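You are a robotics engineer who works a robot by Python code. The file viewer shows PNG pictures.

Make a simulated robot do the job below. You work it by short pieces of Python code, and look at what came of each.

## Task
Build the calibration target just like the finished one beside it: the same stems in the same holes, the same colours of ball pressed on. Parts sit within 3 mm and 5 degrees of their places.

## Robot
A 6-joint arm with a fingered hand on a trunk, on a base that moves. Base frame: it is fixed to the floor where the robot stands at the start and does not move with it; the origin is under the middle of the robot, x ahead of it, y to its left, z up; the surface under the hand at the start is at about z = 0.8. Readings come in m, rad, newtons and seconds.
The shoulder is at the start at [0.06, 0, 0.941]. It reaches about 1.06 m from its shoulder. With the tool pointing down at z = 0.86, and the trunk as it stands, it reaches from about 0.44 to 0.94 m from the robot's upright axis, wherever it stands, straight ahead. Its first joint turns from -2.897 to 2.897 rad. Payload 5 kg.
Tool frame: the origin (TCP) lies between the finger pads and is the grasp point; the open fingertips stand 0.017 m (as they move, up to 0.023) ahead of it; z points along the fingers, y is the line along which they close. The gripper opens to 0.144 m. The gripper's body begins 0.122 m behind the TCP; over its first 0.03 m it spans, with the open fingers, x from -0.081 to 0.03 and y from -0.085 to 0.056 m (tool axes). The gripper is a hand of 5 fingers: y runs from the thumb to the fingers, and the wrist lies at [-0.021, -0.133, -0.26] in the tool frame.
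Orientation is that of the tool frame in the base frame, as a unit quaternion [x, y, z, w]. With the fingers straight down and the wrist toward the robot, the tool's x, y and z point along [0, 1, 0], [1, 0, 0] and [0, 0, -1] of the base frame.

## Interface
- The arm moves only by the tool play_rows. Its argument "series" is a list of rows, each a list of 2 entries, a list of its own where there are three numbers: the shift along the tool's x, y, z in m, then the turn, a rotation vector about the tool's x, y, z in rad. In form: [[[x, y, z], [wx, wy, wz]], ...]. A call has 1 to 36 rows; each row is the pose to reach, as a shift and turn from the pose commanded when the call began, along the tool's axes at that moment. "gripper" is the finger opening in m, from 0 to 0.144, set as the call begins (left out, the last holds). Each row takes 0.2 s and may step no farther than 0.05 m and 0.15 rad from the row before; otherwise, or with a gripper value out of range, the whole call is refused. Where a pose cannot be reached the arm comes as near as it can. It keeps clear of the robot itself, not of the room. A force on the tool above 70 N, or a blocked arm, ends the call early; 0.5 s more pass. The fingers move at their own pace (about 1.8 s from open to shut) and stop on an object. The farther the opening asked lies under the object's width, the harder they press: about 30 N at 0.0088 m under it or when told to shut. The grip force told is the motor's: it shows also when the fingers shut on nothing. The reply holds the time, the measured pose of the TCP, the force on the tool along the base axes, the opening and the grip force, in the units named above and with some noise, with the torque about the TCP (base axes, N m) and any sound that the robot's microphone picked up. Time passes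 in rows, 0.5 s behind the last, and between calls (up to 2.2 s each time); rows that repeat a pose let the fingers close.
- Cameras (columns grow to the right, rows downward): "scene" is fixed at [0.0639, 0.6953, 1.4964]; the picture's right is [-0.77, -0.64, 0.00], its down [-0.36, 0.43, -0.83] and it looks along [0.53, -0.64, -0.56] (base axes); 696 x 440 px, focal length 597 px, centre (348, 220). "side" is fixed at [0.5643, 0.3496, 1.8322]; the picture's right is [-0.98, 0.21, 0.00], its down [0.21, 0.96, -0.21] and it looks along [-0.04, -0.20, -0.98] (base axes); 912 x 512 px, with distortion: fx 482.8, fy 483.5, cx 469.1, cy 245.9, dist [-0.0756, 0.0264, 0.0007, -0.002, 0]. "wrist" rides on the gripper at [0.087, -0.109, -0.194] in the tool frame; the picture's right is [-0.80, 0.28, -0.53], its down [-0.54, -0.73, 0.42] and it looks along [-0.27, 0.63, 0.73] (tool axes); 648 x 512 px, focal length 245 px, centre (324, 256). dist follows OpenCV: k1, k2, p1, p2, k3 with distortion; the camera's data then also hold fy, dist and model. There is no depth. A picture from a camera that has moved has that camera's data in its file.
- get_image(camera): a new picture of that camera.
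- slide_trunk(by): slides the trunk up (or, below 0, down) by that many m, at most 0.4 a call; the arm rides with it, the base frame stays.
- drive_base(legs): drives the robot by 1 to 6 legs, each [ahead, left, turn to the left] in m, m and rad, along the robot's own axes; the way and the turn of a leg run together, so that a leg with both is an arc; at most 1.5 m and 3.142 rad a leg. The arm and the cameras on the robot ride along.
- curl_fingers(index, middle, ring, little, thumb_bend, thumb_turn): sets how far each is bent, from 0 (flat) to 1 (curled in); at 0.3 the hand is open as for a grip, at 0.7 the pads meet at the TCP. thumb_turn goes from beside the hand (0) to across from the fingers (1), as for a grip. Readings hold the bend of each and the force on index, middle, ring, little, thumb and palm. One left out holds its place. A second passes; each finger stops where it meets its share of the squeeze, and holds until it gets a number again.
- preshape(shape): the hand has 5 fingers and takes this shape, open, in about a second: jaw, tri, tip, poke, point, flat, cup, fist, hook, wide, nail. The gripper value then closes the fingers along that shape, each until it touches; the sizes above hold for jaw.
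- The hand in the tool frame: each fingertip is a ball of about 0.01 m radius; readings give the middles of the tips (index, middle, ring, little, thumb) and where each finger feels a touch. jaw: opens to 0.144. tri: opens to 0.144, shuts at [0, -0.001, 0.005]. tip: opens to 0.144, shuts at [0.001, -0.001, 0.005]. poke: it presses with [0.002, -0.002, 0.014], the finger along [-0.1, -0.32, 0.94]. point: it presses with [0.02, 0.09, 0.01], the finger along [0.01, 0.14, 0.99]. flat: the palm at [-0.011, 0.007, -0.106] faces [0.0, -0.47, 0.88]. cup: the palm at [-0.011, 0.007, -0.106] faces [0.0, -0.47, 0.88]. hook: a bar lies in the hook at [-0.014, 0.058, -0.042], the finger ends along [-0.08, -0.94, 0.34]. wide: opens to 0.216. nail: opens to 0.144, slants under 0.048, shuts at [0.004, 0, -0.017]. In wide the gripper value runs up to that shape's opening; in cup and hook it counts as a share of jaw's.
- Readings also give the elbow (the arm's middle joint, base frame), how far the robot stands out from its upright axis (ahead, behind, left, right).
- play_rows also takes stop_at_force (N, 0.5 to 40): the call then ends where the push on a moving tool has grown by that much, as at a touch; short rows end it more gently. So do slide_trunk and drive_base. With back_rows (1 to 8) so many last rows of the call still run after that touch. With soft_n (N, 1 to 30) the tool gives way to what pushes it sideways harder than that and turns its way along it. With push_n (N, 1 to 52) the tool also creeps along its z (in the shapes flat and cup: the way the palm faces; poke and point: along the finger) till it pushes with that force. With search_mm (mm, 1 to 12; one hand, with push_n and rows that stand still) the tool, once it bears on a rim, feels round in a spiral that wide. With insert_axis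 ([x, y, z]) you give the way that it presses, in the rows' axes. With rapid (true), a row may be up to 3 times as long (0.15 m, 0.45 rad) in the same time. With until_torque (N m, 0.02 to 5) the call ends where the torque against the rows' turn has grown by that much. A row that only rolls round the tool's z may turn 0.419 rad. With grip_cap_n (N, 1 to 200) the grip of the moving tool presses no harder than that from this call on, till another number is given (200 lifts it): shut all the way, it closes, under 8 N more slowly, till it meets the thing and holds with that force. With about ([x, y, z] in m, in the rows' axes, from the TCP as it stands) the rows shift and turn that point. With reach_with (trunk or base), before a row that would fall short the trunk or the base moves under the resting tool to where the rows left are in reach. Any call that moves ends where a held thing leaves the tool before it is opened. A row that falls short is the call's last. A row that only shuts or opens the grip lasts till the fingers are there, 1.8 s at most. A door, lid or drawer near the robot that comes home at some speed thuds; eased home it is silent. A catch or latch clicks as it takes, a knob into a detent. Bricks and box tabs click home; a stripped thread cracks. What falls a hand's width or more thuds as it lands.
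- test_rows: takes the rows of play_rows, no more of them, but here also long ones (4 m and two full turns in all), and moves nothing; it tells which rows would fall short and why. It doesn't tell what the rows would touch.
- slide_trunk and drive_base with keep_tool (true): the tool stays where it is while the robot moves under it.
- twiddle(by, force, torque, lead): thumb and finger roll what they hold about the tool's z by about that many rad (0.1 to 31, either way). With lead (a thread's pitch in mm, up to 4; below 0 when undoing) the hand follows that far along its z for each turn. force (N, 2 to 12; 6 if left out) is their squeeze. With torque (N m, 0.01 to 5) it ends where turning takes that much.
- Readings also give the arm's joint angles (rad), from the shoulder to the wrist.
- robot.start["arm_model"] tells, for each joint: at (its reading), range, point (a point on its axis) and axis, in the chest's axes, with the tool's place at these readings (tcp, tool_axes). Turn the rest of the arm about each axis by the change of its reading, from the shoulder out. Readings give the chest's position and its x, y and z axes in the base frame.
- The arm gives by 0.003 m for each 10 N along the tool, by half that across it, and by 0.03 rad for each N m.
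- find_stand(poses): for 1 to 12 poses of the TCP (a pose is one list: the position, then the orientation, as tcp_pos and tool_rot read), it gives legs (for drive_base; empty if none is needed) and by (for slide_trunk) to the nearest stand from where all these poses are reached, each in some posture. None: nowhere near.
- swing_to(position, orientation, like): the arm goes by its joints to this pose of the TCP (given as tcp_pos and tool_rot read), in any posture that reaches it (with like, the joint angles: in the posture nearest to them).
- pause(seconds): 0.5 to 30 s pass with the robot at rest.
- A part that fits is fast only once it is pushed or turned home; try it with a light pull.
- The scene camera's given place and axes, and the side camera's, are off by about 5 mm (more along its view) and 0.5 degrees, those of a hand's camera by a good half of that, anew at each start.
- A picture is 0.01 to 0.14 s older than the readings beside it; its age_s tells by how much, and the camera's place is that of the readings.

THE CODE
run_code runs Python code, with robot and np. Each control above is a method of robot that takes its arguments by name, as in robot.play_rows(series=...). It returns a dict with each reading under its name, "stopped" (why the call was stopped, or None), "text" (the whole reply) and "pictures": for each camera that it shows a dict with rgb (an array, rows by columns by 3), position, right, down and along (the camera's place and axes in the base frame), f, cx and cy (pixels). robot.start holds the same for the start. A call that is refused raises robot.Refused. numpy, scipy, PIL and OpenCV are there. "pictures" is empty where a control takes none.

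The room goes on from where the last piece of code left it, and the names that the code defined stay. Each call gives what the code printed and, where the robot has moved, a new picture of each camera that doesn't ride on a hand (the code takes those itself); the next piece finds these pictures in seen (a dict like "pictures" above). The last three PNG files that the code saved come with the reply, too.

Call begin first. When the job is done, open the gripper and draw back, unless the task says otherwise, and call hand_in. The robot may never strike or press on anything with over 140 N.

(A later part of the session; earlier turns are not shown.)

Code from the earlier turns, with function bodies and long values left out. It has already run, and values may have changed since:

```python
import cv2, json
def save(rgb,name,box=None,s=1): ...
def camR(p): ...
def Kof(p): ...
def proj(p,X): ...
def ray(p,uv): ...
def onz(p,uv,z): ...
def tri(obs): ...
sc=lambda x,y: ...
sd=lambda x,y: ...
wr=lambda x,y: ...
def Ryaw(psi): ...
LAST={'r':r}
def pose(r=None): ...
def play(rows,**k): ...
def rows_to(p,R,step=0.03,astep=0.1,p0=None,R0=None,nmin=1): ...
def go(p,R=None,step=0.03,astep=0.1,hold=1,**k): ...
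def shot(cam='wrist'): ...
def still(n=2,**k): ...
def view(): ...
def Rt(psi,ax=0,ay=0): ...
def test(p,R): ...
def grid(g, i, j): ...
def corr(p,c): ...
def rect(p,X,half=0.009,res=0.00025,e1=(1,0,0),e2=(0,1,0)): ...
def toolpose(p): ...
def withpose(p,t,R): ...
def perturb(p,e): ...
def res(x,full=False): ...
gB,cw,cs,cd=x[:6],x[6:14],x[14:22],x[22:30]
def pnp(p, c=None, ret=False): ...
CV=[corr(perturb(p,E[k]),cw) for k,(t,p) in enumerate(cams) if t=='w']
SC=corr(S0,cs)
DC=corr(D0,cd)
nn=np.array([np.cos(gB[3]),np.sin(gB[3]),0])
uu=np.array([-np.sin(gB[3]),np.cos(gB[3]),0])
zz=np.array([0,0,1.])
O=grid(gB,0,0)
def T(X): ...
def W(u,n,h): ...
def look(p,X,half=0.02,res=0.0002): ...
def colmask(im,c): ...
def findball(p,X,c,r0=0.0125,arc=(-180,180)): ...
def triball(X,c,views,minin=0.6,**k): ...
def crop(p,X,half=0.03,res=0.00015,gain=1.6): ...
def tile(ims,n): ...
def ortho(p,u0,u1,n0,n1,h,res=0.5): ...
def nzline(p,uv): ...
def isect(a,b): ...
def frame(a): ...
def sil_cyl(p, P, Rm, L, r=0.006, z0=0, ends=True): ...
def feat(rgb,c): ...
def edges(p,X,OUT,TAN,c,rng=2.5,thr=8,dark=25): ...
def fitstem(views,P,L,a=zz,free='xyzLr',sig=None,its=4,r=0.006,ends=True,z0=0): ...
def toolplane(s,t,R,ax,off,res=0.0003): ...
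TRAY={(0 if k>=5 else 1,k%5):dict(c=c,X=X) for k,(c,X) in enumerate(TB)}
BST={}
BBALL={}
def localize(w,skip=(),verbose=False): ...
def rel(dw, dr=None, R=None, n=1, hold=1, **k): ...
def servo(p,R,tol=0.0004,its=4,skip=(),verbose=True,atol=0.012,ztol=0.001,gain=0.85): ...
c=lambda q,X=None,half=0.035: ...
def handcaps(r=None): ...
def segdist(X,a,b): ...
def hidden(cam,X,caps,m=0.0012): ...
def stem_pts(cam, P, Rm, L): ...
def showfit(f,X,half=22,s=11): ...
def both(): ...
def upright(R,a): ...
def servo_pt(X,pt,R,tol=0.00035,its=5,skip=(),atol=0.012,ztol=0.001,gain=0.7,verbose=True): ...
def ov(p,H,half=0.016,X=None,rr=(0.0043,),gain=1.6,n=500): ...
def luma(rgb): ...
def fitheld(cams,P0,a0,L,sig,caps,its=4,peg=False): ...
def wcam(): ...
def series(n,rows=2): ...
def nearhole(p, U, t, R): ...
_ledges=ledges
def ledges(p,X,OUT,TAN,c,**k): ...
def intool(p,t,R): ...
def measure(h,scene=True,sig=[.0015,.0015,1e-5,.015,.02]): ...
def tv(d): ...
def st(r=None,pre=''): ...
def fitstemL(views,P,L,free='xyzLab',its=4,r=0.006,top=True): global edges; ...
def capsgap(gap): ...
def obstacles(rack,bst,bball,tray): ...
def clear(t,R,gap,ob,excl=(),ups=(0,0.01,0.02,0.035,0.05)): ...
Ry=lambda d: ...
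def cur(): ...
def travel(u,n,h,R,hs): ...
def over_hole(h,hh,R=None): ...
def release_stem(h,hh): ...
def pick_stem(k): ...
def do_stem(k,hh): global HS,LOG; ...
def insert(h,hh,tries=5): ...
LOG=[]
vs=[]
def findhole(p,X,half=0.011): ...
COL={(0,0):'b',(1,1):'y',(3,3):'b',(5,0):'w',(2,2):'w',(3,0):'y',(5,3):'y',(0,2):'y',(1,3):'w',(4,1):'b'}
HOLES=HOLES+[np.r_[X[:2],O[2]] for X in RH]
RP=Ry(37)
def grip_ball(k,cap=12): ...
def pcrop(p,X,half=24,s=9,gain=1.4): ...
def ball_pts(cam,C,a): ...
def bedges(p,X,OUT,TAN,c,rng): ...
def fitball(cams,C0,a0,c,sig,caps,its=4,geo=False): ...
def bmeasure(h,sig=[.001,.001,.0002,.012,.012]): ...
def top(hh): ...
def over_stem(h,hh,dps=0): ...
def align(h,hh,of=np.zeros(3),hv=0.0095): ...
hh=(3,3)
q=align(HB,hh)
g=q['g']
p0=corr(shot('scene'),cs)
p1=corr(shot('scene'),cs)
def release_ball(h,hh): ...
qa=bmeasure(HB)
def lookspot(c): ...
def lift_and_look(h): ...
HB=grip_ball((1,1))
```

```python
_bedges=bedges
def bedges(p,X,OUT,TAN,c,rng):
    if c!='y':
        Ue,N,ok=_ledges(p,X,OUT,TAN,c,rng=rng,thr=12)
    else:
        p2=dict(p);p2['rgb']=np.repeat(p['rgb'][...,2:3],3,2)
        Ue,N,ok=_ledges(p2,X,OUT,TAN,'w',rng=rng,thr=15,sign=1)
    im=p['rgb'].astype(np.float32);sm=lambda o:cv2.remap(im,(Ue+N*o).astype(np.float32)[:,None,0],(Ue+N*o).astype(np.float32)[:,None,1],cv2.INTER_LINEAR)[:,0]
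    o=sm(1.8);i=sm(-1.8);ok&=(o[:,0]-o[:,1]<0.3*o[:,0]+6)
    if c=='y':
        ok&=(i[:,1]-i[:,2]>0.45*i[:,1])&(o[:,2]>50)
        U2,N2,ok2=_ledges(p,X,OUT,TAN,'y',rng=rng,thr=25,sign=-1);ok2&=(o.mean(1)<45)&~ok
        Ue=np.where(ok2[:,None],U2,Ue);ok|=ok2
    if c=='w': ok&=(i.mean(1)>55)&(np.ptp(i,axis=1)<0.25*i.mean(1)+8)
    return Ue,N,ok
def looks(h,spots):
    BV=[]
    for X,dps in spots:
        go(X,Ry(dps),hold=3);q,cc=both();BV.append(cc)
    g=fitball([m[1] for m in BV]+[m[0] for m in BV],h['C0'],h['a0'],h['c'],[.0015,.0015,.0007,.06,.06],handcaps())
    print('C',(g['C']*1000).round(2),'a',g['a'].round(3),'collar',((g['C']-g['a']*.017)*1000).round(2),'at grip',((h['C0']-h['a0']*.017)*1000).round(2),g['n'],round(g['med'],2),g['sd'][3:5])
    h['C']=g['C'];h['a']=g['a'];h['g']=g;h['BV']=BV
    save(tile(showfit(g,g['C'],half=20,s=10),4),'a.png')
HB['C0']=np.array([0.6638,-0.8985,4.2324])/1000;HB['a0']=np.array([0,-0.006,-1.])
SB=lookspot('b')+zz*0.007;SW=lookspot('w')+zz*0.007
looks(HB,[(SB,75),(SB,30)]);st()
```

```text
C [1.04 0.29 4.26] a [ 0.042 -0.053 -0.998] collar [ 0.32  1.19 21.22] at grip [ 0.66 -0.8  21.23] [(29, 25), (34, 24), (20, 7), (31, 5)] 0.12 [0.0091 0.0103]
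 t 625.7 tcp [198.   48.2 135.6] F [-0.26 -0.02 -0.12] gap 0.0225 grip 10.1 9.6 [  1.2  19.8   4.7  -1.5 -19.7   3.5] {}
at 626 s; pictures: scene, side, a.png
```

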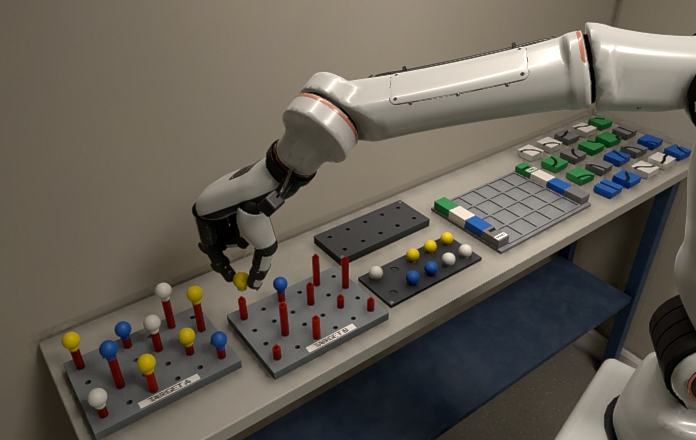

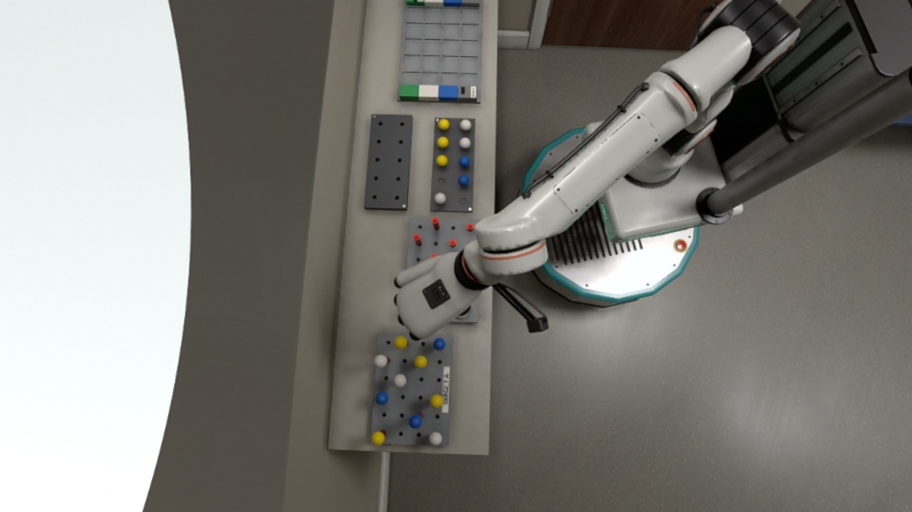

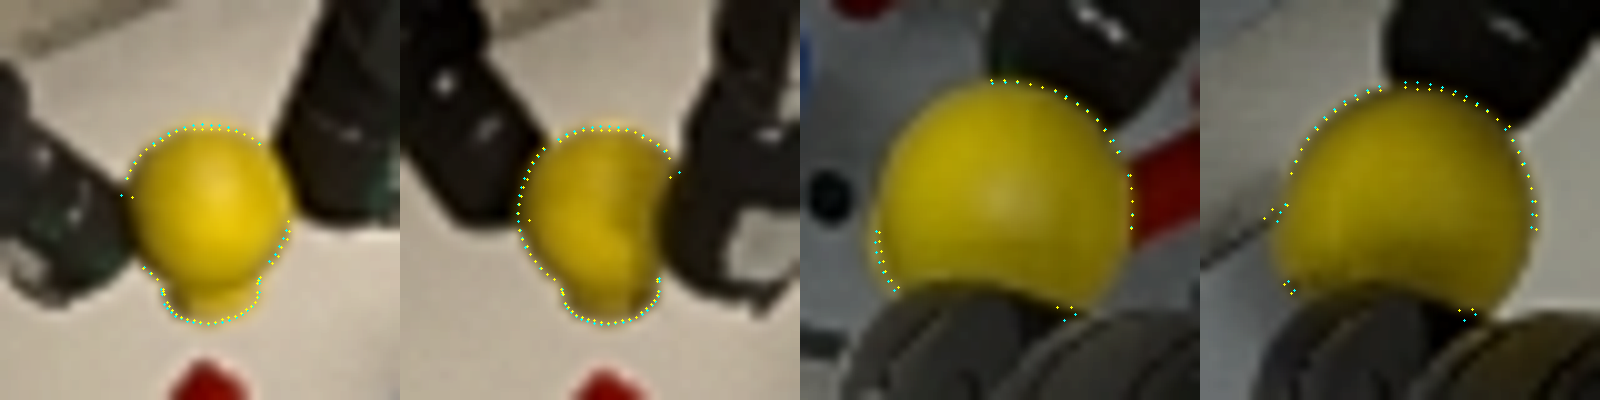

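```python
def bedges(p,X,OUT,TAN,c,rng):
    if c!='y':
        Ue,N,ok=_ledges(p,X,OUT,TAN,c,rng=rng,thr=10)
    else:
        p2=dict(p);p2['rgb']=np.repeat(p['rgb'][...,2:3],3,2)
        Ue,N,ok=_ledges(p2,X,OUT,TAN,'w',rng=rng,thr=9,sign=1)
    im=p['rgb'].astype(np.float32);sm=lambda o:cv2.remap(im,(Ue+N*o).astype(np.float32)[:,None,0],(Ue+N*o).astype(np.float32)[:,None,1],cv2.INTER_LINEAR)[:,0]
    o=sm(1.8);i=sm(-1.8);ok&=(o[:,0]-o[:,1]<0.3*o[:,0]+6)
    if c=='y':
        ok&=(i[:,1]-i[:,2]>0.4*i[:,1])&(o[:,2]>28)
        U2,N2,ok2=_ledges(p,X,OUT,TAN,'y',rng=rng,thr=20,sign=-1);ok2&=(o.mean(1)<45)&~ok
        Ue=np.where(ok2[:,None],U2,Ue);ok|=ok2
    if c=='w': ok&=(i.mean(1)>40)&(np.ptp(i,axis=1)<0.25*i.mean(1)+8)
    return Ue,N,ok
def put_ball(h,hh,tries=6):
    assert h['c']==COL[hh]
    S=top(hh);offs=[(0,0),(0,0),(0.7,-0.7),(-0.7,0.7),(0.7,0.7),(-0.7,-0.7)];snap=False
    for tr in range(tries):
        of=(offs[tr][0]*uu+offs[tr][1]*nn)/1000
        q=align(h,hh,of);g=q['g']
        if tr==0: LOG.extend(showfit(g,g['C'],half=24,s=8))
        r=rel(-zz*(q['tip'][2]-S[2]+0.002),n=7,R=q['R'],stop_at_force=2.5);snap|='snap' in str(r.get('heard'))
        qa=bmeasure(h);d=tv(qa['tip']-S);st(pre=' collar '+str(d))
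        if d[2]<4: break
        LOG.extend(showfit(qa['g'],g['C'],half=24,s=8))
        rel(zz*0.004,n=2,R=q['R'],hold=2)
    else: return False
    for k in range(6):
        r=rel(-zz*0.002,hold=3);snap|='snap' in str(r.get('heard'))
        if r['mean force'][2]>(6 if snap else 10): break
    qa=bmeasure(h);d=tv(qa['t']+qa['R']@qa['g']['C']-S);st(pre=' centre '+str(d));print(' snap',snap)
    if not snap: return False
    for k in range(5):
        if LAST['r']['mean force'][2]<4.5: break
        rel(zz*0.002,hold=3)
    return True
LOG=[];hh=(1,1);over_stem(HB,hh);ok=put_ball(HB,hh)
if ok: release_ball(HB,hh)
save(tile(LOG,4),'a.png')
```

```text
clearance (np.float64(9.1), 'B(0, 2)')
    0 [ -0.12  -0.25 -12.39] [0.98 0.57 4.14] [ 0.049 -0.049 -0.998] [(29, 0), (26, 15)] 11
    1 [-1.13  0.53 -1.87] [ 2.1  -0.56  2.42] [ 0.043 -0.03  -0.999] [(30, 6), (26, 12)] 10
    2 [ 0.85 -0.53  2.81] [ 1.33 -0.13  4.26] [ 0.073 -0.024 -0.997] [(28, 5), (26, 13)] 10
    3 [ 0.25  0.67 -0.41] [1.33 0.19 4.1 ] [ 0.059 -0.003 -0.998] [(29, 5), (26, 10)] 10
    4 [-0.56  0.71 -1.01] [ 1.52 -0.17  3.81] [ 0.073 -0.001 -0.997] [(25, 5), (27, 9)] 10
    5 [ 0.21 -0.44  0.04] [ 1.45 -0.16  4.07] [ 0.078 -0.039 -0.996] [(26, 5), (27, 11)] 10
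STOPPED: stopped in row 8: the force on the tool changed by as much as was asked; the commanded pose now lies on the row's line, as far along as the tool got
 collar [-0.14  0.78  0.75] t 637.0 tcp [35.  37.8 40.6] F [-0.51  0.02  1.1 ] gap 0.023 grip 10.1 10.4 [  1.2  19.8   4.7   0.  -19.7   3.7] {'heard': 'snap'}
 centre [ 0.61  1.72 15.89] t 638.8 tcp [35.1 37.2 40.1] F [-0.45 -1.27  6.77] gap 0.0231 grip 10.4 12.9 [  1.2  19.8   4.7   0.  -19.7   3.7] {}
 snap True
 t 643.5 tcp [35.5 36.7 41.3] F [0.02 0.05 0.11] gap 0.034 grip 0.0 0.1 [  0.   27.    5.6   0.1 -27.8   4. ] {}
at 645 s; pictures: scene, side, a.png
```

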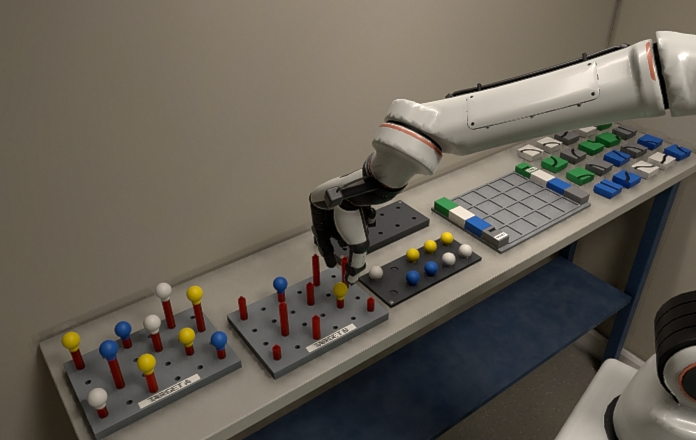

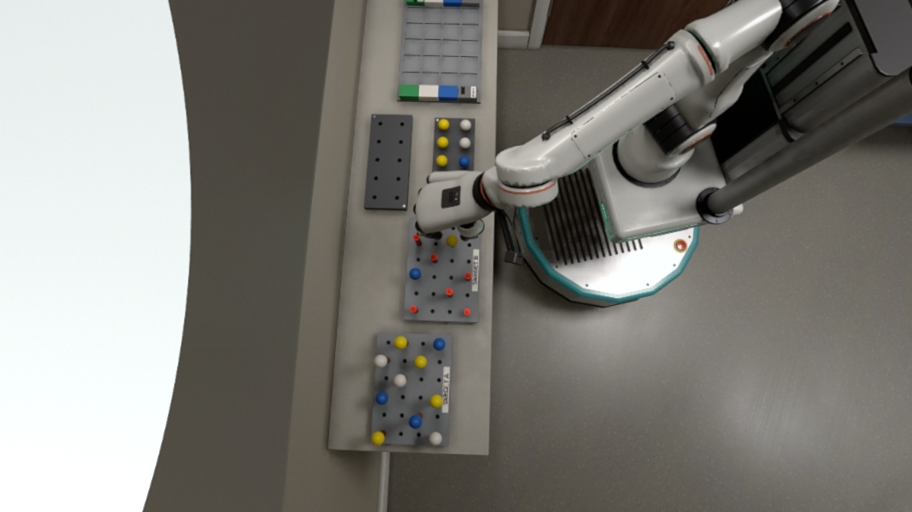

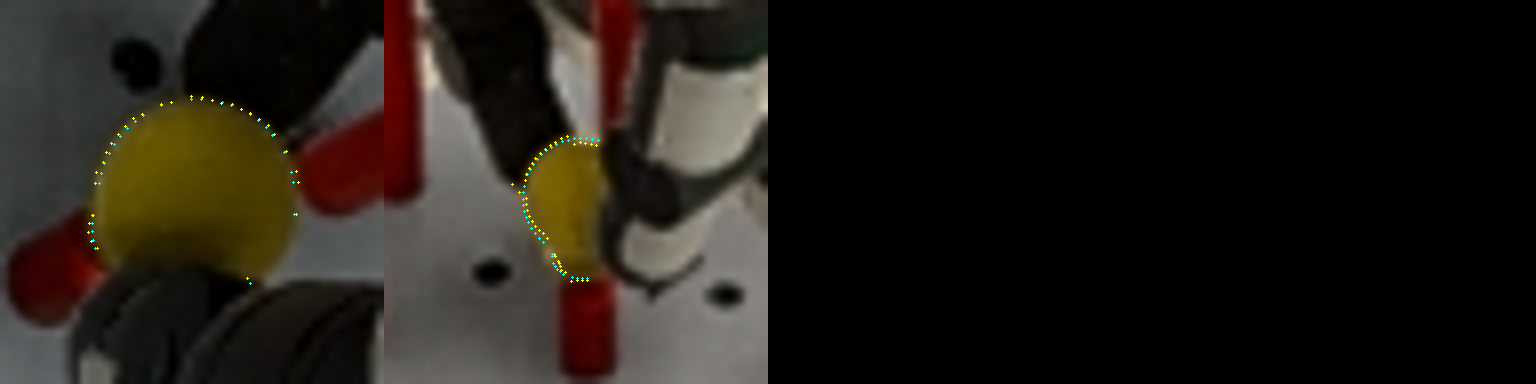

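```python
bmeasure.__defaults__=([.001,.001,1e-5,.002,.002],)
def fetch(k):
    h=grip_ball(k);h['C0']=h['C'].copy();h['a0']=h['a'].copy();globals()['HB']=h
    r=rel(zz*0.012,n=4,hold=0,stop_at_force=5);assert not r['stopped'];TRAY.pop(h['k'])
    r=rel(zz*0.03,n=3,hold=1);assert r['finger forces'][0]>6
    c0=cur();go(W(c0[0],c0[1],135),RP,step=0.02,hold=0)
    looks(h,[(SB,75),(SB,30)] if h['c']!='w' else [(SW,30),(SW,75),(SB,75),(SB,30)]);st()
    return h
def do_ball(k,hh):
    global LOG
    LOG=[];h=fetch(k);assert np.abs(h['a'][:2]).max()<0.13
    over_stem(h,hh);ok=put_ball(h,hh)
    if ok: release_ball(h,hh)
    save(tile(LOG,4),'b.png');return ok
do_ball((0,1),(0,0))
```

```text
grasp err [ 0.01 -0.28 -0.01] (14, 3, 0)
 t 655.3 tcp [-110.7   18.4    6.8] F [-0.46  0.14  0.31] gap 0.034 grip 0.0 0.0 [  0.   27.    5.6   0.1 -27.8   4. ] {}
 t 657.9 tcp [-110.5   18.5    6.8] F [0.41 0.56 0.23] gap 0.0184 grip 11.8 10.7 [  0.5  17.5   6.4  -0.3 -21.9   3.5] {}
[[0.0018, 0.0097, 0.0051], None, None, None, [-0.0001, -0.0137, 0.0057]]
in hand [ 0.8826 -0.9232  4.7759]
C [ 0.95 -1.84  5.03] a [ 0.013 -0.055 -0.998] collar [ 0.74 -0.91 22.  ] at grip [ 0.9  -0.79 21.78] [(27, 25), (34, 22), (23, 6), (25, 8)] 0.13 [0.0089 0.0108]
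 t 668.8 tcp [197.9  48.1 137.4] F [ 0.04 -0.09 -0.09] gap 0.0172 grip 11.0 10.7 [  1.3  17.2   5.7   0.4 -20.7   4.5] {}
clearance (np.float64(8.4), 'B(0, 2)')
    0 [ -1.79  -0.45 -12.44] [ 0.96 -1.49  5.03] [ 0.013 -0.054 -0.998] [(21, 3), (26, 16)] 12
    1 [-0.05  0.14 -0.3 ] [ 0.96 -1.67  5.03] [ 0.013 -0.054 -0.998] [(22, 0), (25, 7)] 12
STOPPED: stopped in row 8: the force on the tool changed by as much as was asked; the commanded pose now lies on the row's line, as far along as the tool got
 collar [ 0.02 -0.49  1.06] t 677.6 tcp [-2.5  1.2 41.4] F [0.39 0.32 0.5 ] gap 0.0173 grip 11.7 11.0 [  1.3  17.2   5.7   0.4 -20.7   4.5] {'heard': 'snap'}
 centre [ 0.1   0.61 16.2 ] t 679.4 tcp [-0.6  0.7 41.4] F [-0.43 -0.17  7.04] gap 0.0178 grip 12.0 13.2 [  1.3  17.2   5.7   1.2 -21.3   4.1] {}
 snap True
 t 684.1 tcp [-0.3  2.3 42. ] F [0.01 0.18 0.67] gap 0.0335 grip 0.0 0.0 [ -0.1  28.    6.1   0.3 -28.5   3.9] {}
at 686 s; pictures: scene, side, a.png, b.png
```

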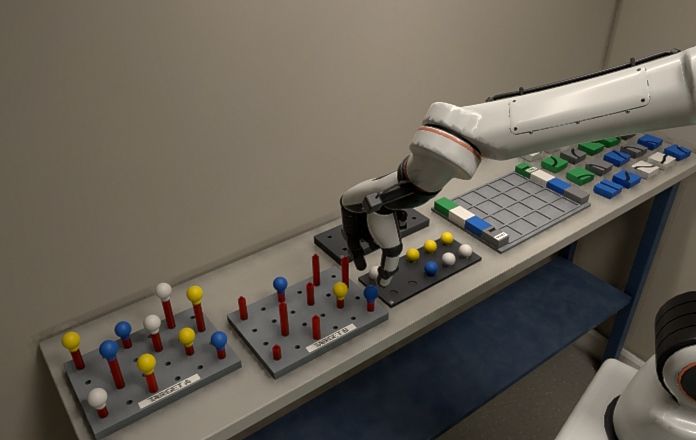

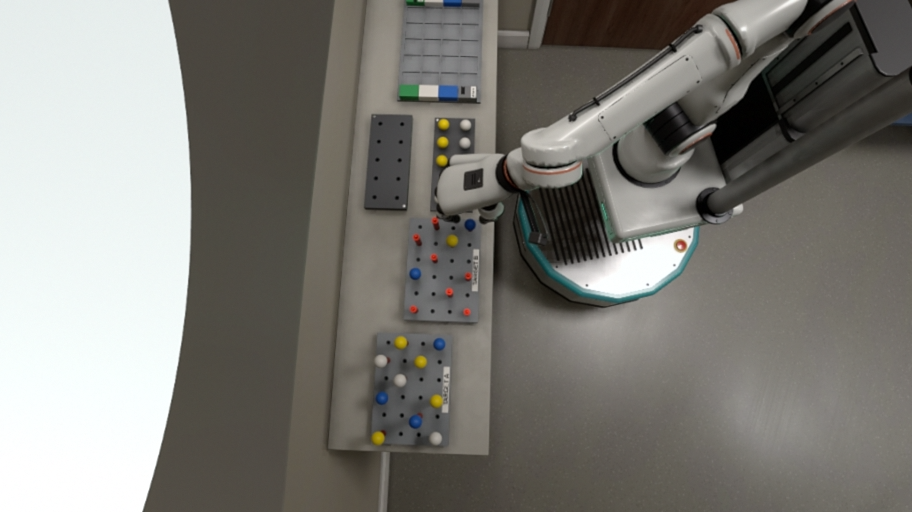

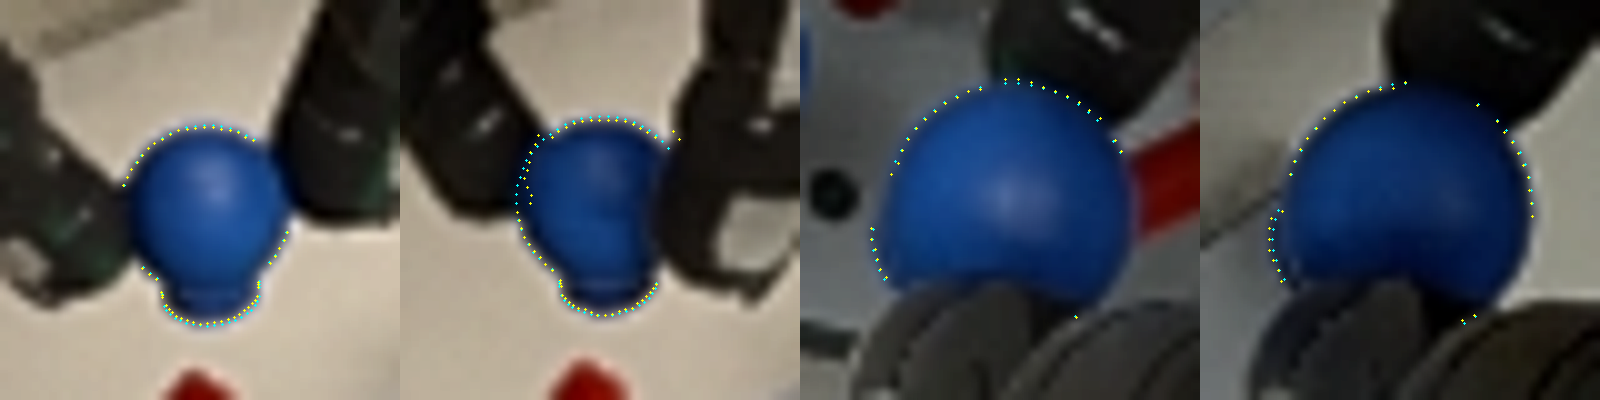

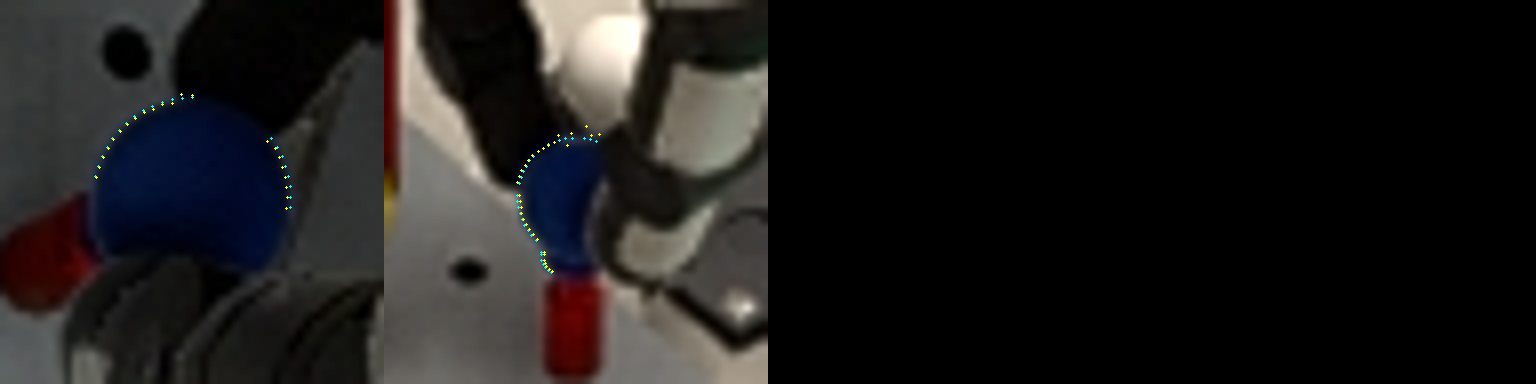

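```python
h=fetch((1,0))
```

```text
grasp err [-0.48  0.06  0.14] (16, 3, 0)
 t 697.3 tcp [-65.9  69.8   9.3] F [0.   0.14 0.24] gap 0.0335 grip 0.0 0.0 [ -0.1  28.    6.1   0.3 -28.5   3.9] {}
 t 700.1 tcp [-66.2  69.9   9.3] F [0.16 0.21 0.24] gap 0.0174 grip 12.4 11.9 [  0.9  17.9   5.9   0.  -21.9   4.3] {}
[[0.0011, 0.0107, 0.0061], None, None, None, [-0.0003, -0.0139, 0.0065]]
in hand [ 0.6647 -0.721   4.4827]
C [ 1.21 -2.75  4.17] a [ 0.011 -0.084 -0.996] collar [ 1.02 -1.32 21.11] at grip [ 0.66 -0.57 21.48] [(33, 25), (33, 20), (26, 17), (33, 23), (27, 10), (26, 5), (25, 10), (29, 7)] 0.18 [0.008  0.0072]
 t 712.3 tcp [199.   47.4 136.5] F [-0.38  0.45 -0.13] gap 0.0177 grip 12.1 11.8 [  0.9  17.9   5.9   0.3 -22.2   4.3] {}
at 712 s; pictures: scene, side, a.png
```

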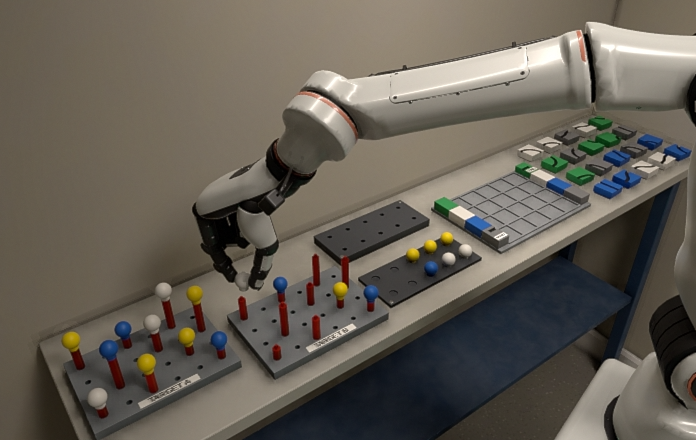

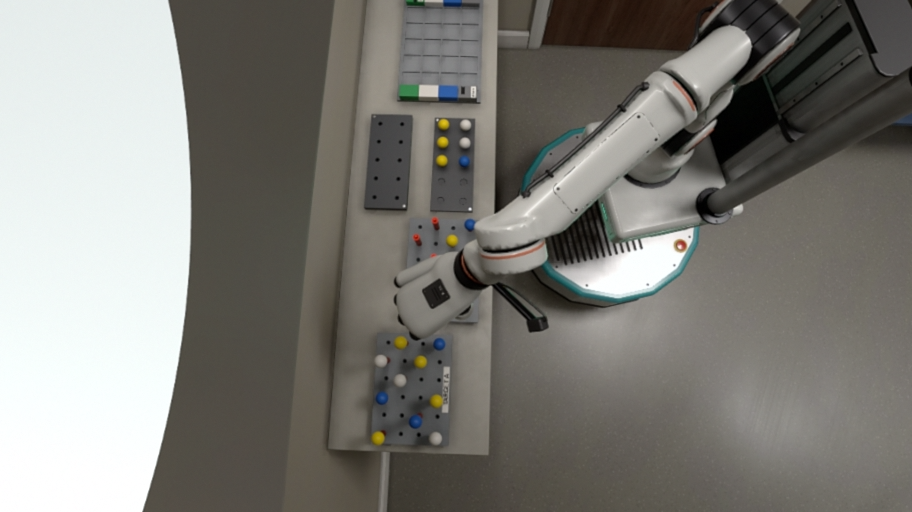

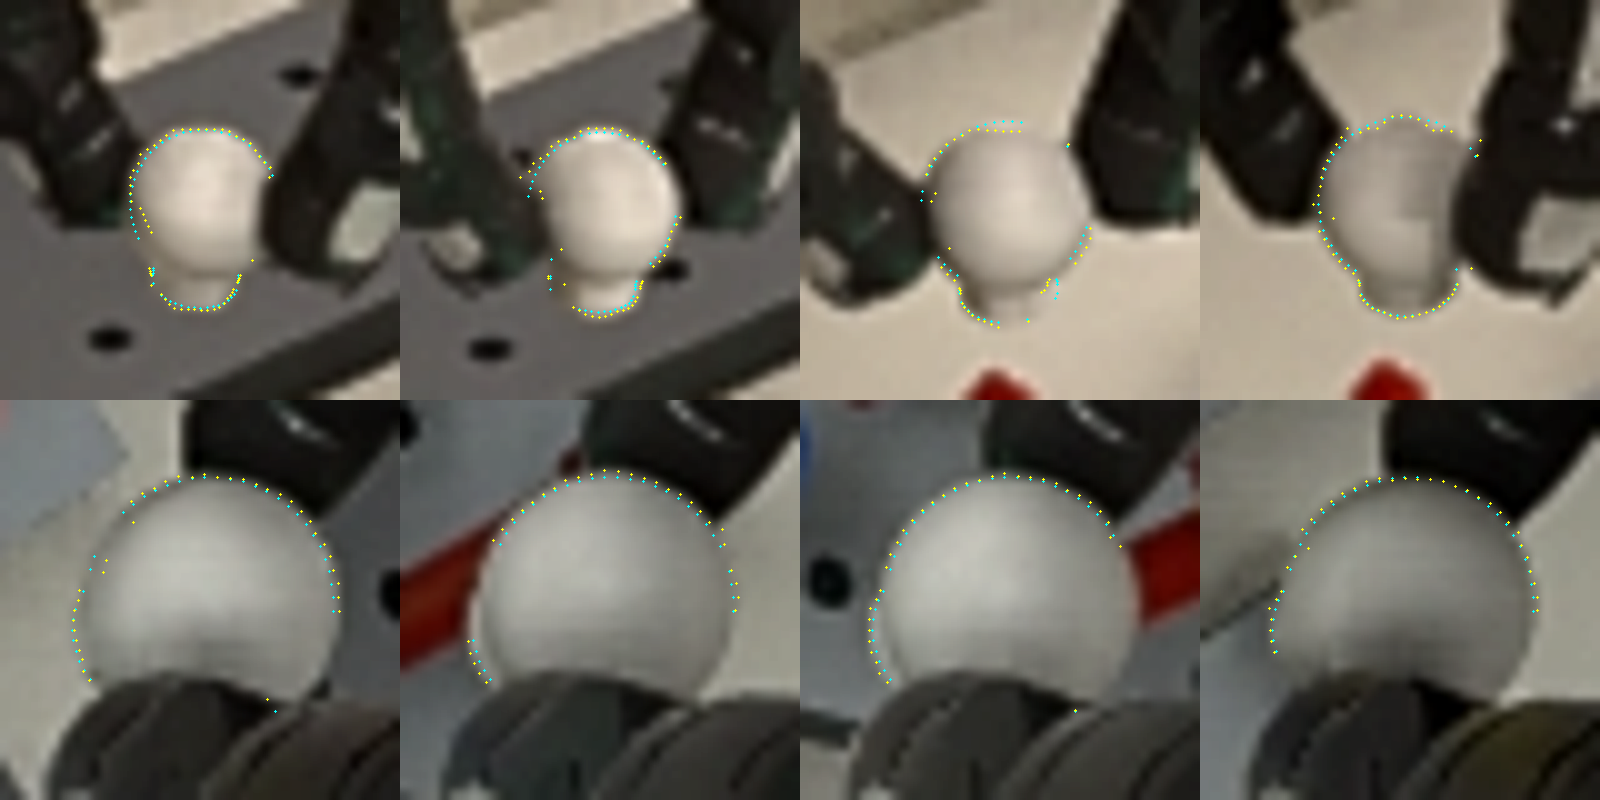

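```python
LOG=[];hh=(5,0);over_stem(HB,hh);ok=put_ball(HB,hh)
if ok: release_ball(HB,hh)
save(tile(LOG,4),'a.png')
BC=np.array([0.0008,-0.0013,0.0047])
```

```text
clearance (np.float64(9.0), 'B(4, 1)')
    0 [  1.51  -0.5  -10.72] [ 0.98 -1.29  4.17] [ 0.011 -0.085 -0.996] [(4, 4), (19, 2)] 2
    1 [-0.45  1.74  0.52] [ 1.66 -3.1   4.17] [ 0.011 -0.084 -0.996] [(12, 0), (15, 4)] 3
    2 [-0.22 -0.67  0.45] [ 1.26 -2.85  4.17] [ 0.012 -0.084 -0.996] [(13, 2), (17, 5)] 3
    3 [0.34 0.77 0.02] [ 1.17 -3.3   4.17] [ 0.011 -0.084 -0.996] [(13, 1), (15, 5)] 3
    4 [-0.5   0.41 -0.04] [ 1.96 -3.01  4.17] [ 0.011 -0.084 -0.996] [(15, 1), (16, 5)] 3
    5 [-0.4   0.43 -0.01] [ 1.87 -3.01  4.17] [ 0.011 -0.084 -0.996] [(15, 1), (17, 5)] 3
STOPPED: stopped in row 8: the force on the tool changed by as much as was asked; the commanded pose now lies on the row's line, as far along as the tool got
 collar [0.35 0.07 1.04] t 723.0 tcp [178.8   3.1  40.6] F [-0.32  1.21  0.7 ] gap 0.0184 grip 12.6 11.7 [  0.6  17.2   6.4   0.3 -22.2   4.3] {'heard': 'snap'}
 centre [ 0.46  0.82 16.35] t 724.7 tcp [180.2   2.7  40.1] F [-0.19 -0.92  7.47] gap 0.0185 grip 12.5 14.4 [  0.6  17.2   6.4   0.3 -22.2   4.3] {}
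 snap True
 t 728.8 tcp [180.6   2.7  40.9] F [-0.17 -0.1   0.41] gap 0.0315 grip 0.0 0.0 [ -0.4  28.3   5.6  -0.2 -29.    5. ] {}
at 730 s; pictures: scene, side, a.png
```

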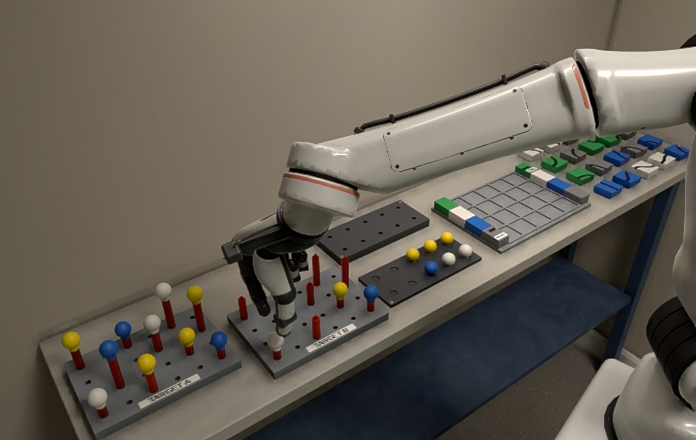

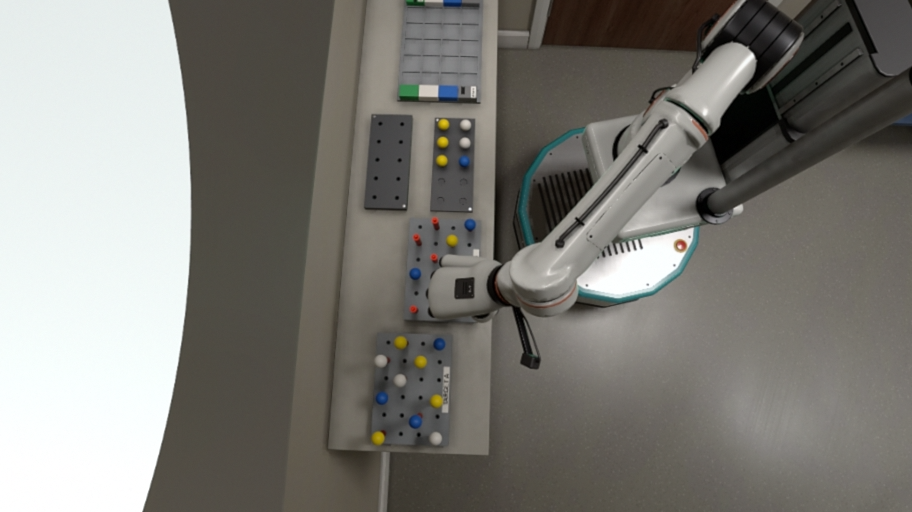

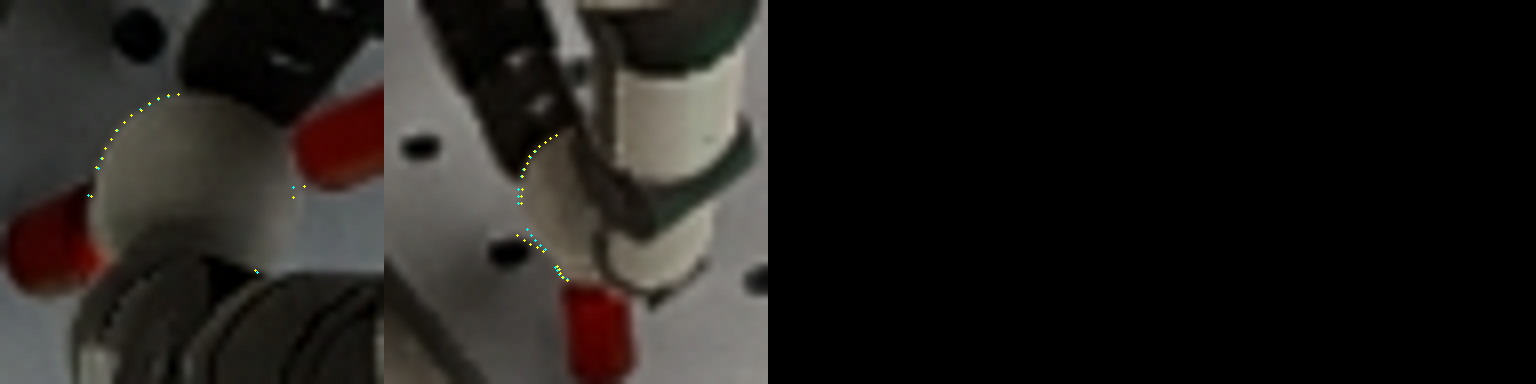

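```python
AH=[]
for i in range(6):
    for j in range(4):
        if (i,j) in COL: continue
        X=W(246.9+35.94*i+0.19*j,52+35.94*j-0.2*i,0);ob=[]
        for v in CV+vs+[SC,DC]:
            h_=findhole(v,X)
            if h_: ob.append((v,proj(v,h_[0])[0]))
        if len(ob)>=4:
            Y,e=tri(ob);print((i,j),T(Y).round(2),len(ob),np.abs(e).max())
            if np.abs(e).max()<0.6: AH.append(Y)
HOLES=HOLES+AH
do_ball((1,2),(5,3))
```

```text
(0, 1) [247.46  87.87  -0.14] 15 0.3
(0, 3) [247.65 159.8    0.06] 19 0.4
(1, 0) [282.77  51.79   0.11] 11 0.1
(1, 2) [283.62 123.79   0.17] 13 0.2
(2, 0) [318.79  51.66   0.09] 13 0.1
(2, 1) [318.91  87.64  -0.02] 11 0.1
(2, 3) [319.61 159.64   0.32] 10 0.2
(3, 1) [355.37  87.5   -0.13] 10 0.3
(3, 2) [355.05 123.42   0.07] 12 0.2
(4, 0) [390.72  51.36  -0.01] 8 0.4
(4, 2) [391.2  123.09   0.02] 10 0.3
(4, 3) [391.14 159.13   0.1 ] 7 0.3
(5, 2) [427.14 123.13  -0.07] 7 0.1
grasp err [-0.12 -0.08  0.32] (17, 4, 0)
 t 741.6 tcp [-153.5   70.7    8.6] F [ 0.13  0.57 -0.43] gap 0.0315 grip 0.0 0.0 [ -0.4  28.3   5.6  -0.2 -29.    5. ] {}
 t 744.2 tcp [-153.4   70.7    8.6] F [-0.27 -0.18  0.31] gap 0.019 grip 11.9 11.6 [  1.5  18.8   6.    0.1 -22.7   3.7] {}
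[[0.0011, 0.011, 0.0051], None, None, None, [-0.0002, -0.0127, 0.0065]]
in hand [ 0.6883 -1.4567  4.4025]
C [ 0.63 -1.86  4.36] a [ 0.035 -0.078 -0.996] collar [ 0.03 -0.53 21.3 ] at grip [ 0.68 -1.39 21.4 ] [(33, 25), (36, 25), (29, 10), (29, 10)] 0.17 [0.0094 0.0111]
 t 754.3 tcp [200.2  47.5 135.8] F [-0.63  0.11  0.07] gap 0.0178 grip 11.9 11.5 [  1.5  18.8   6.    0.2 -22.4   3.5] {}
clearance (np.float64(34.4), 'B(4, 1)')
    0 [  0.11   1.26 -11.74] [ 1.13 -2.19  4.36] [ 0.035 -0.078 -0.996] [(25, 6), (18, 11)] 18
    1 [-0.01 -0.86 -0.37] [ 0.94 -2.1   4.36] [ 0.035 -0.078 -0.996] [(29, 5), (19, 9)] 18
    2 [ 0.19 -0.53  0.1 ] [ 0.93 -2.09  4.36] [ 0.035 -0.078 -0.996] [(27, 4), (19, 9)] 17
    3 [-0.03  1.08  0.37] [ 0.91 -2.44  4.36] [ 0.035 -0.078 -0.996] [(27, 6), (19, 8)] 17
    4 [ 0.28 -0.14 -0.37] [ 0.94 -2.13  4.36] [ 0.035 -0.078 -0.996] [(28, 4), (18, 9)] 17
STOPPED: stopped in row 8: the force on the tool changed by as much as was asked; the commanded pose now lies on the row's line, as far along as the tool got
 collar [-0.11  0.33  0.62] t 763.6 tcp [178.  111.5  60. ] F [-1.21 -0.73  1.2 ] gap 0.0175 grip 11.8 12.2 [  1.5  18.8   6.    0.  -22.3   5.2] {'heard': 'snap'}
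 centre [-0.19  0.78 15.96] t 765.3 tcp [179.  109.9  61.4] F [-0.4  -0.51  7.02] gap 0.0179 grip 12.3 14.3 [  1.5  18.8   6.    0.1 -22.6   3.9] {}
 snap True
 t 769.5 tcp [178.9 110.5  61.7] F [-0.16 -0.17  0.47] gap 0.0353 grip 0.1 0.0 [  1.3  26.5   4.5  -0.9 -29.1   3.5] {}
at 771 s; pictures: scene, side, a.png, b.png
```

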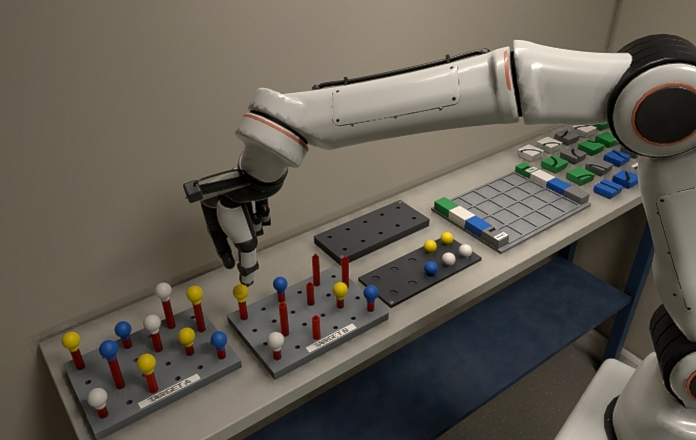

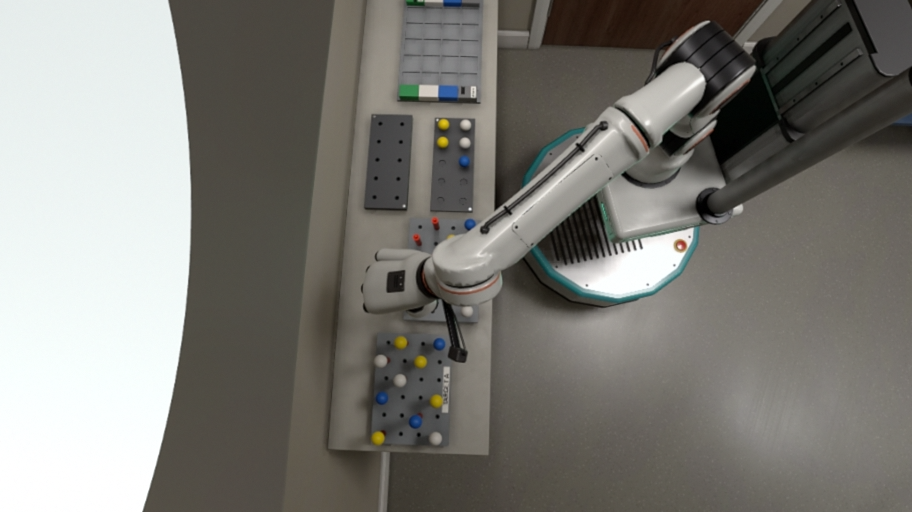

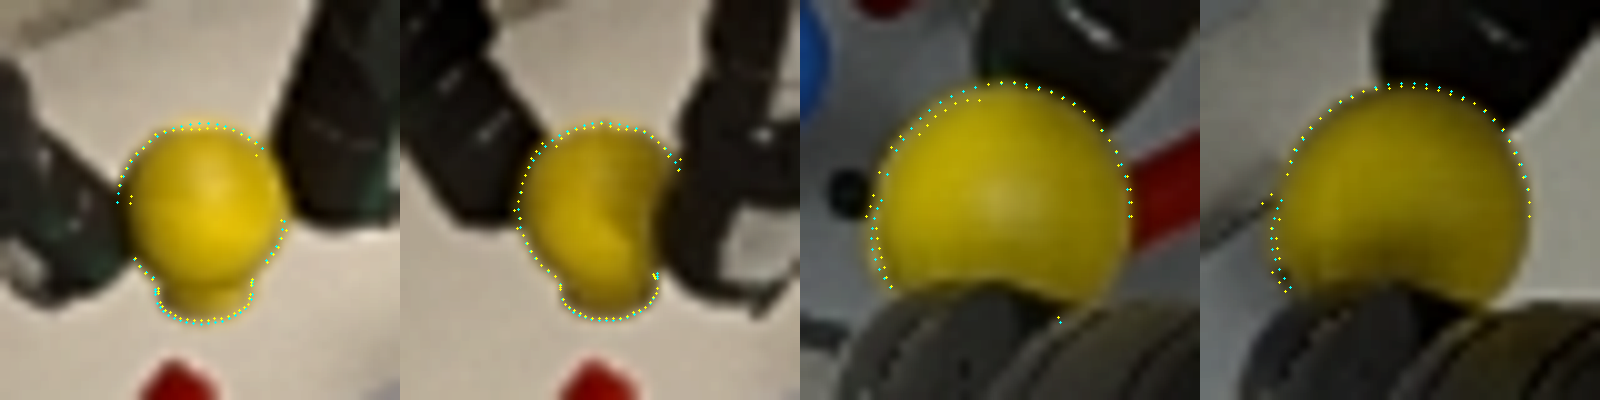

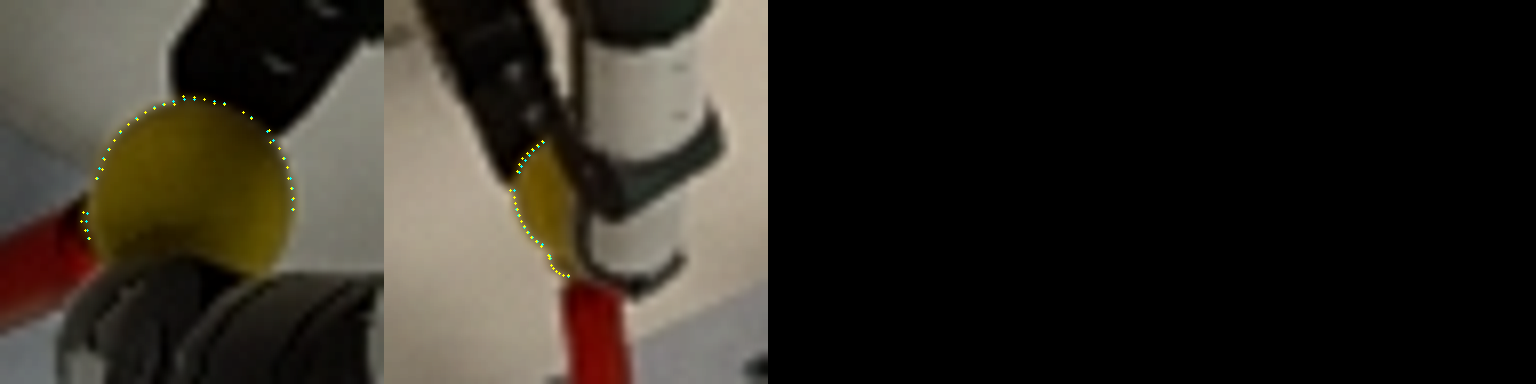

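```python
SB=SB+zz*0.05;print(proj(SC,SB))
if do_ball((0,3),(2,2)): do_ball((1,3),(3,0))
```

```text
[[236.9508 249.0721]]
grasp err [ 0.35 -0.16 -0.59] (16, 1, 0)
 t 781.8 tcp [-197.2   19.5    8.8] F [-0.97 -0.17  0.3 ] gap 0.0353 grip 0.0 0.1 [  1.3  26.5   4.5  -0.9 -29.1   3.5] {}
 t 784.6 tcp [-197.2   19.6    9.1] F [-0.22 -0.36  0.25] gap 0.0194 grip 9.8 10.0 [  0.9  19.1   4.5   0.7 -20.4   4.2] {}
[[0.001, 0.0114, 0.0068], None, None, None, [-0.0002, -0.0127, 0.0081]]
in hand [ 1.1005 -1.2279  5.5241]
C [ 1.55 -1.05  5.59] a [ 0.006 -0.014 -1.   ] collar [ 1.46 -0.82 22.59] at grip [ 1.13 -1.2  22.52] [(34, 27), (32, 21), (31, 20), (22, 23), (30, 9), (30, 5), (31, 11), (31, 4)] 0.23 [0.0085 0.0085]
 t 798.1 tcp [200.   49.1 187.6] F [-0.25 -0.01 -0.17] gap 0.0192 grip 9.2 9.3 [  0.4  19.2   5.2  -0.7 -20.2   3.9] {}
clearance (np.float64(19.6), 'Bb(1, 1)')
    0 [ -0.98   0.29 -12.31] [ 1.75 -1.21  5.59] [ 0.006 -0.013 -1.   ] [(13, 1), (24, 15)] 25
    1 [ 0.18 -0.52 -0.16] [ 1.67 -1.02  5.59] [ 0.007 -0.013 -1.   ] [(16, 3), (25, 9)] 25
    2 [ 0.18 -0.63 -0.17] [ 1.64 -0.91  5.59] [ 0.006 -0.013 -1.   ] [(13, 3), (25, 8)] 25
    3 [ 0.15 -0.63 -0.19] [ 1.66 -0.91  5.59] [ 0.006 -0.013 -1.   ] [(11, 3), (25, 7)] 25
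    4 [-0.51  0.28 -0.33] [ 1.63 -0.85  5.59] [ 0.007 -0.013 -1.   ] [(11, 4), (24, 9)] 25
STOPPED: stopped in row 7: the force on the tool changed by as much as was asked; the commanded pose now lies on the row's line, as far along as the tool got
 collar [0.53 0.44 1.75] t 807.2 tcp [70.2 73.5 62.9] F [0.46 0.19 1.3 ] gap 0.0192 grip 9.7 8.9 [  0.4  19.2   5.2  -0.7 -20.2   3.9] {'heard': 'snap'}
 centre [ 0.72  1.04 17.11] t 809.1 tcp [70.5 73.5 62.3] F [-0.17 -0.17  7.25] gap 0.0192 grip 11.4 11.6 [  0.4  19.2   5.2  -0.7 -20.2   3.9] {}
 snap True
 t 813.0 tcp [70.2 73.4 61.4] F [0.09 0.09 0.98] gap 0.0355 grip 0.0 0.0 [  0.7  26.7   4.8   0.  -28.    4.4] {}
grasp err [-0.17  0.31 -0.65] (13, 2, 0)
 t 825.3 tcp [-196.9   69.5    9.1] F [-0.09 -0.31 -0.13] gap 0.0355 grip 0.0 0.0 [  0.7  26.7   4.8   0.  -28.    4.4] {}
 t 828.0 tcp [-196.9   69.5    9.1] F [-0.39 -0.02  0.22] gap 0.0217 grip 9.2 9.4 [  1.2  19.7   5.4   0.3 -22.    4.3] {}
[[0.0006, 0.0125, 0.0072], None, None, None, [-0.001, -0.0116, 0.0063]]
in hand [ 0.4628 -1.2185  5.3509]
C [ 0.42 -0.94  6.01] a [ 0.055  0.009 -0.998] collar [-0.5  -1.1  22.98] at grip [ 0.43 -1.2  22.35] [(32, 27), (34, 23), (24, 9), (30, 9)] 0.14 [0.0101 0.0126]
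 t 838.2 tcp [199.9  49.  185. ] F [-0.34 -0.04 -0.24] gap 0.0217 grip 8.9 9.2 [  1.2  19.7   5.4   0.1 -20.6   3.9] {}
clearance (np.float64(19.9), 'B(4, 1)')
    0 [  0.03   1.33 -12.4 ] [ 0.45 -1.14  6.01] [ 0.054  0.01  -0.998] [(30, 4), (29, 14)] 14
    1 [0.5  0.27 0.46] [ 0.32 -1.45  6.01] [ 0.054  0.01  -0.998] [(30, 4), (27, 11)] 14
    2 [ 0.1  -0.67  0.22] [ 0.29 -1.55  6.01] [ 0.054  0.01  -0.999] [(30, 6), (28, 12)] 14
    3 [-0.   -0.44  0.08] [ 0.3  -1.49  6.01] [ 0.054  0.01  -0.998] [(29, 6), (29, 12)] 14
    4 [ 0.   -0.49  0.16] [ 0.32 -1.52  6.01] [ 0.054  0.01  -0.999] [(29, 7), (29, 12)] 14
STOPPED: stopped in row 8: the force on the tool changed by as much as was asked; the commanded pose now lies on the row's line, as far along as the tool got
 collar [ 0.19 -0.19  0.82] t 847.3 tcp [108.1   0.7  63.2] F [ 0.1  -0.44  0.2 ] gap 0.0217 grip 9.4 9.1 [  1.2  19.7   5.4   0.1 -20.6   3.9] {'heard': 'snap'}
 centre [ 0.32  0.39 16.16] t 849.2 tcp [107.3   0.7  61.6] F [-0.47 -0.72  7.18] gap 0.0218 grip 11.2 11.9 [  1.2  19.7   5.4   0.1 -20.6   3.9] {}
 snap True
 t 853.4 tcp [107.7  -0.7  62.5] F [-0.11  0.03  0.14] gap 0.0338 grip 0.1 0.0 [ -0.5  28.8   6.4  -0.2 -27.1   3.7] {}
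at 856 s; pictures: scene, side, a.png, b.png
```

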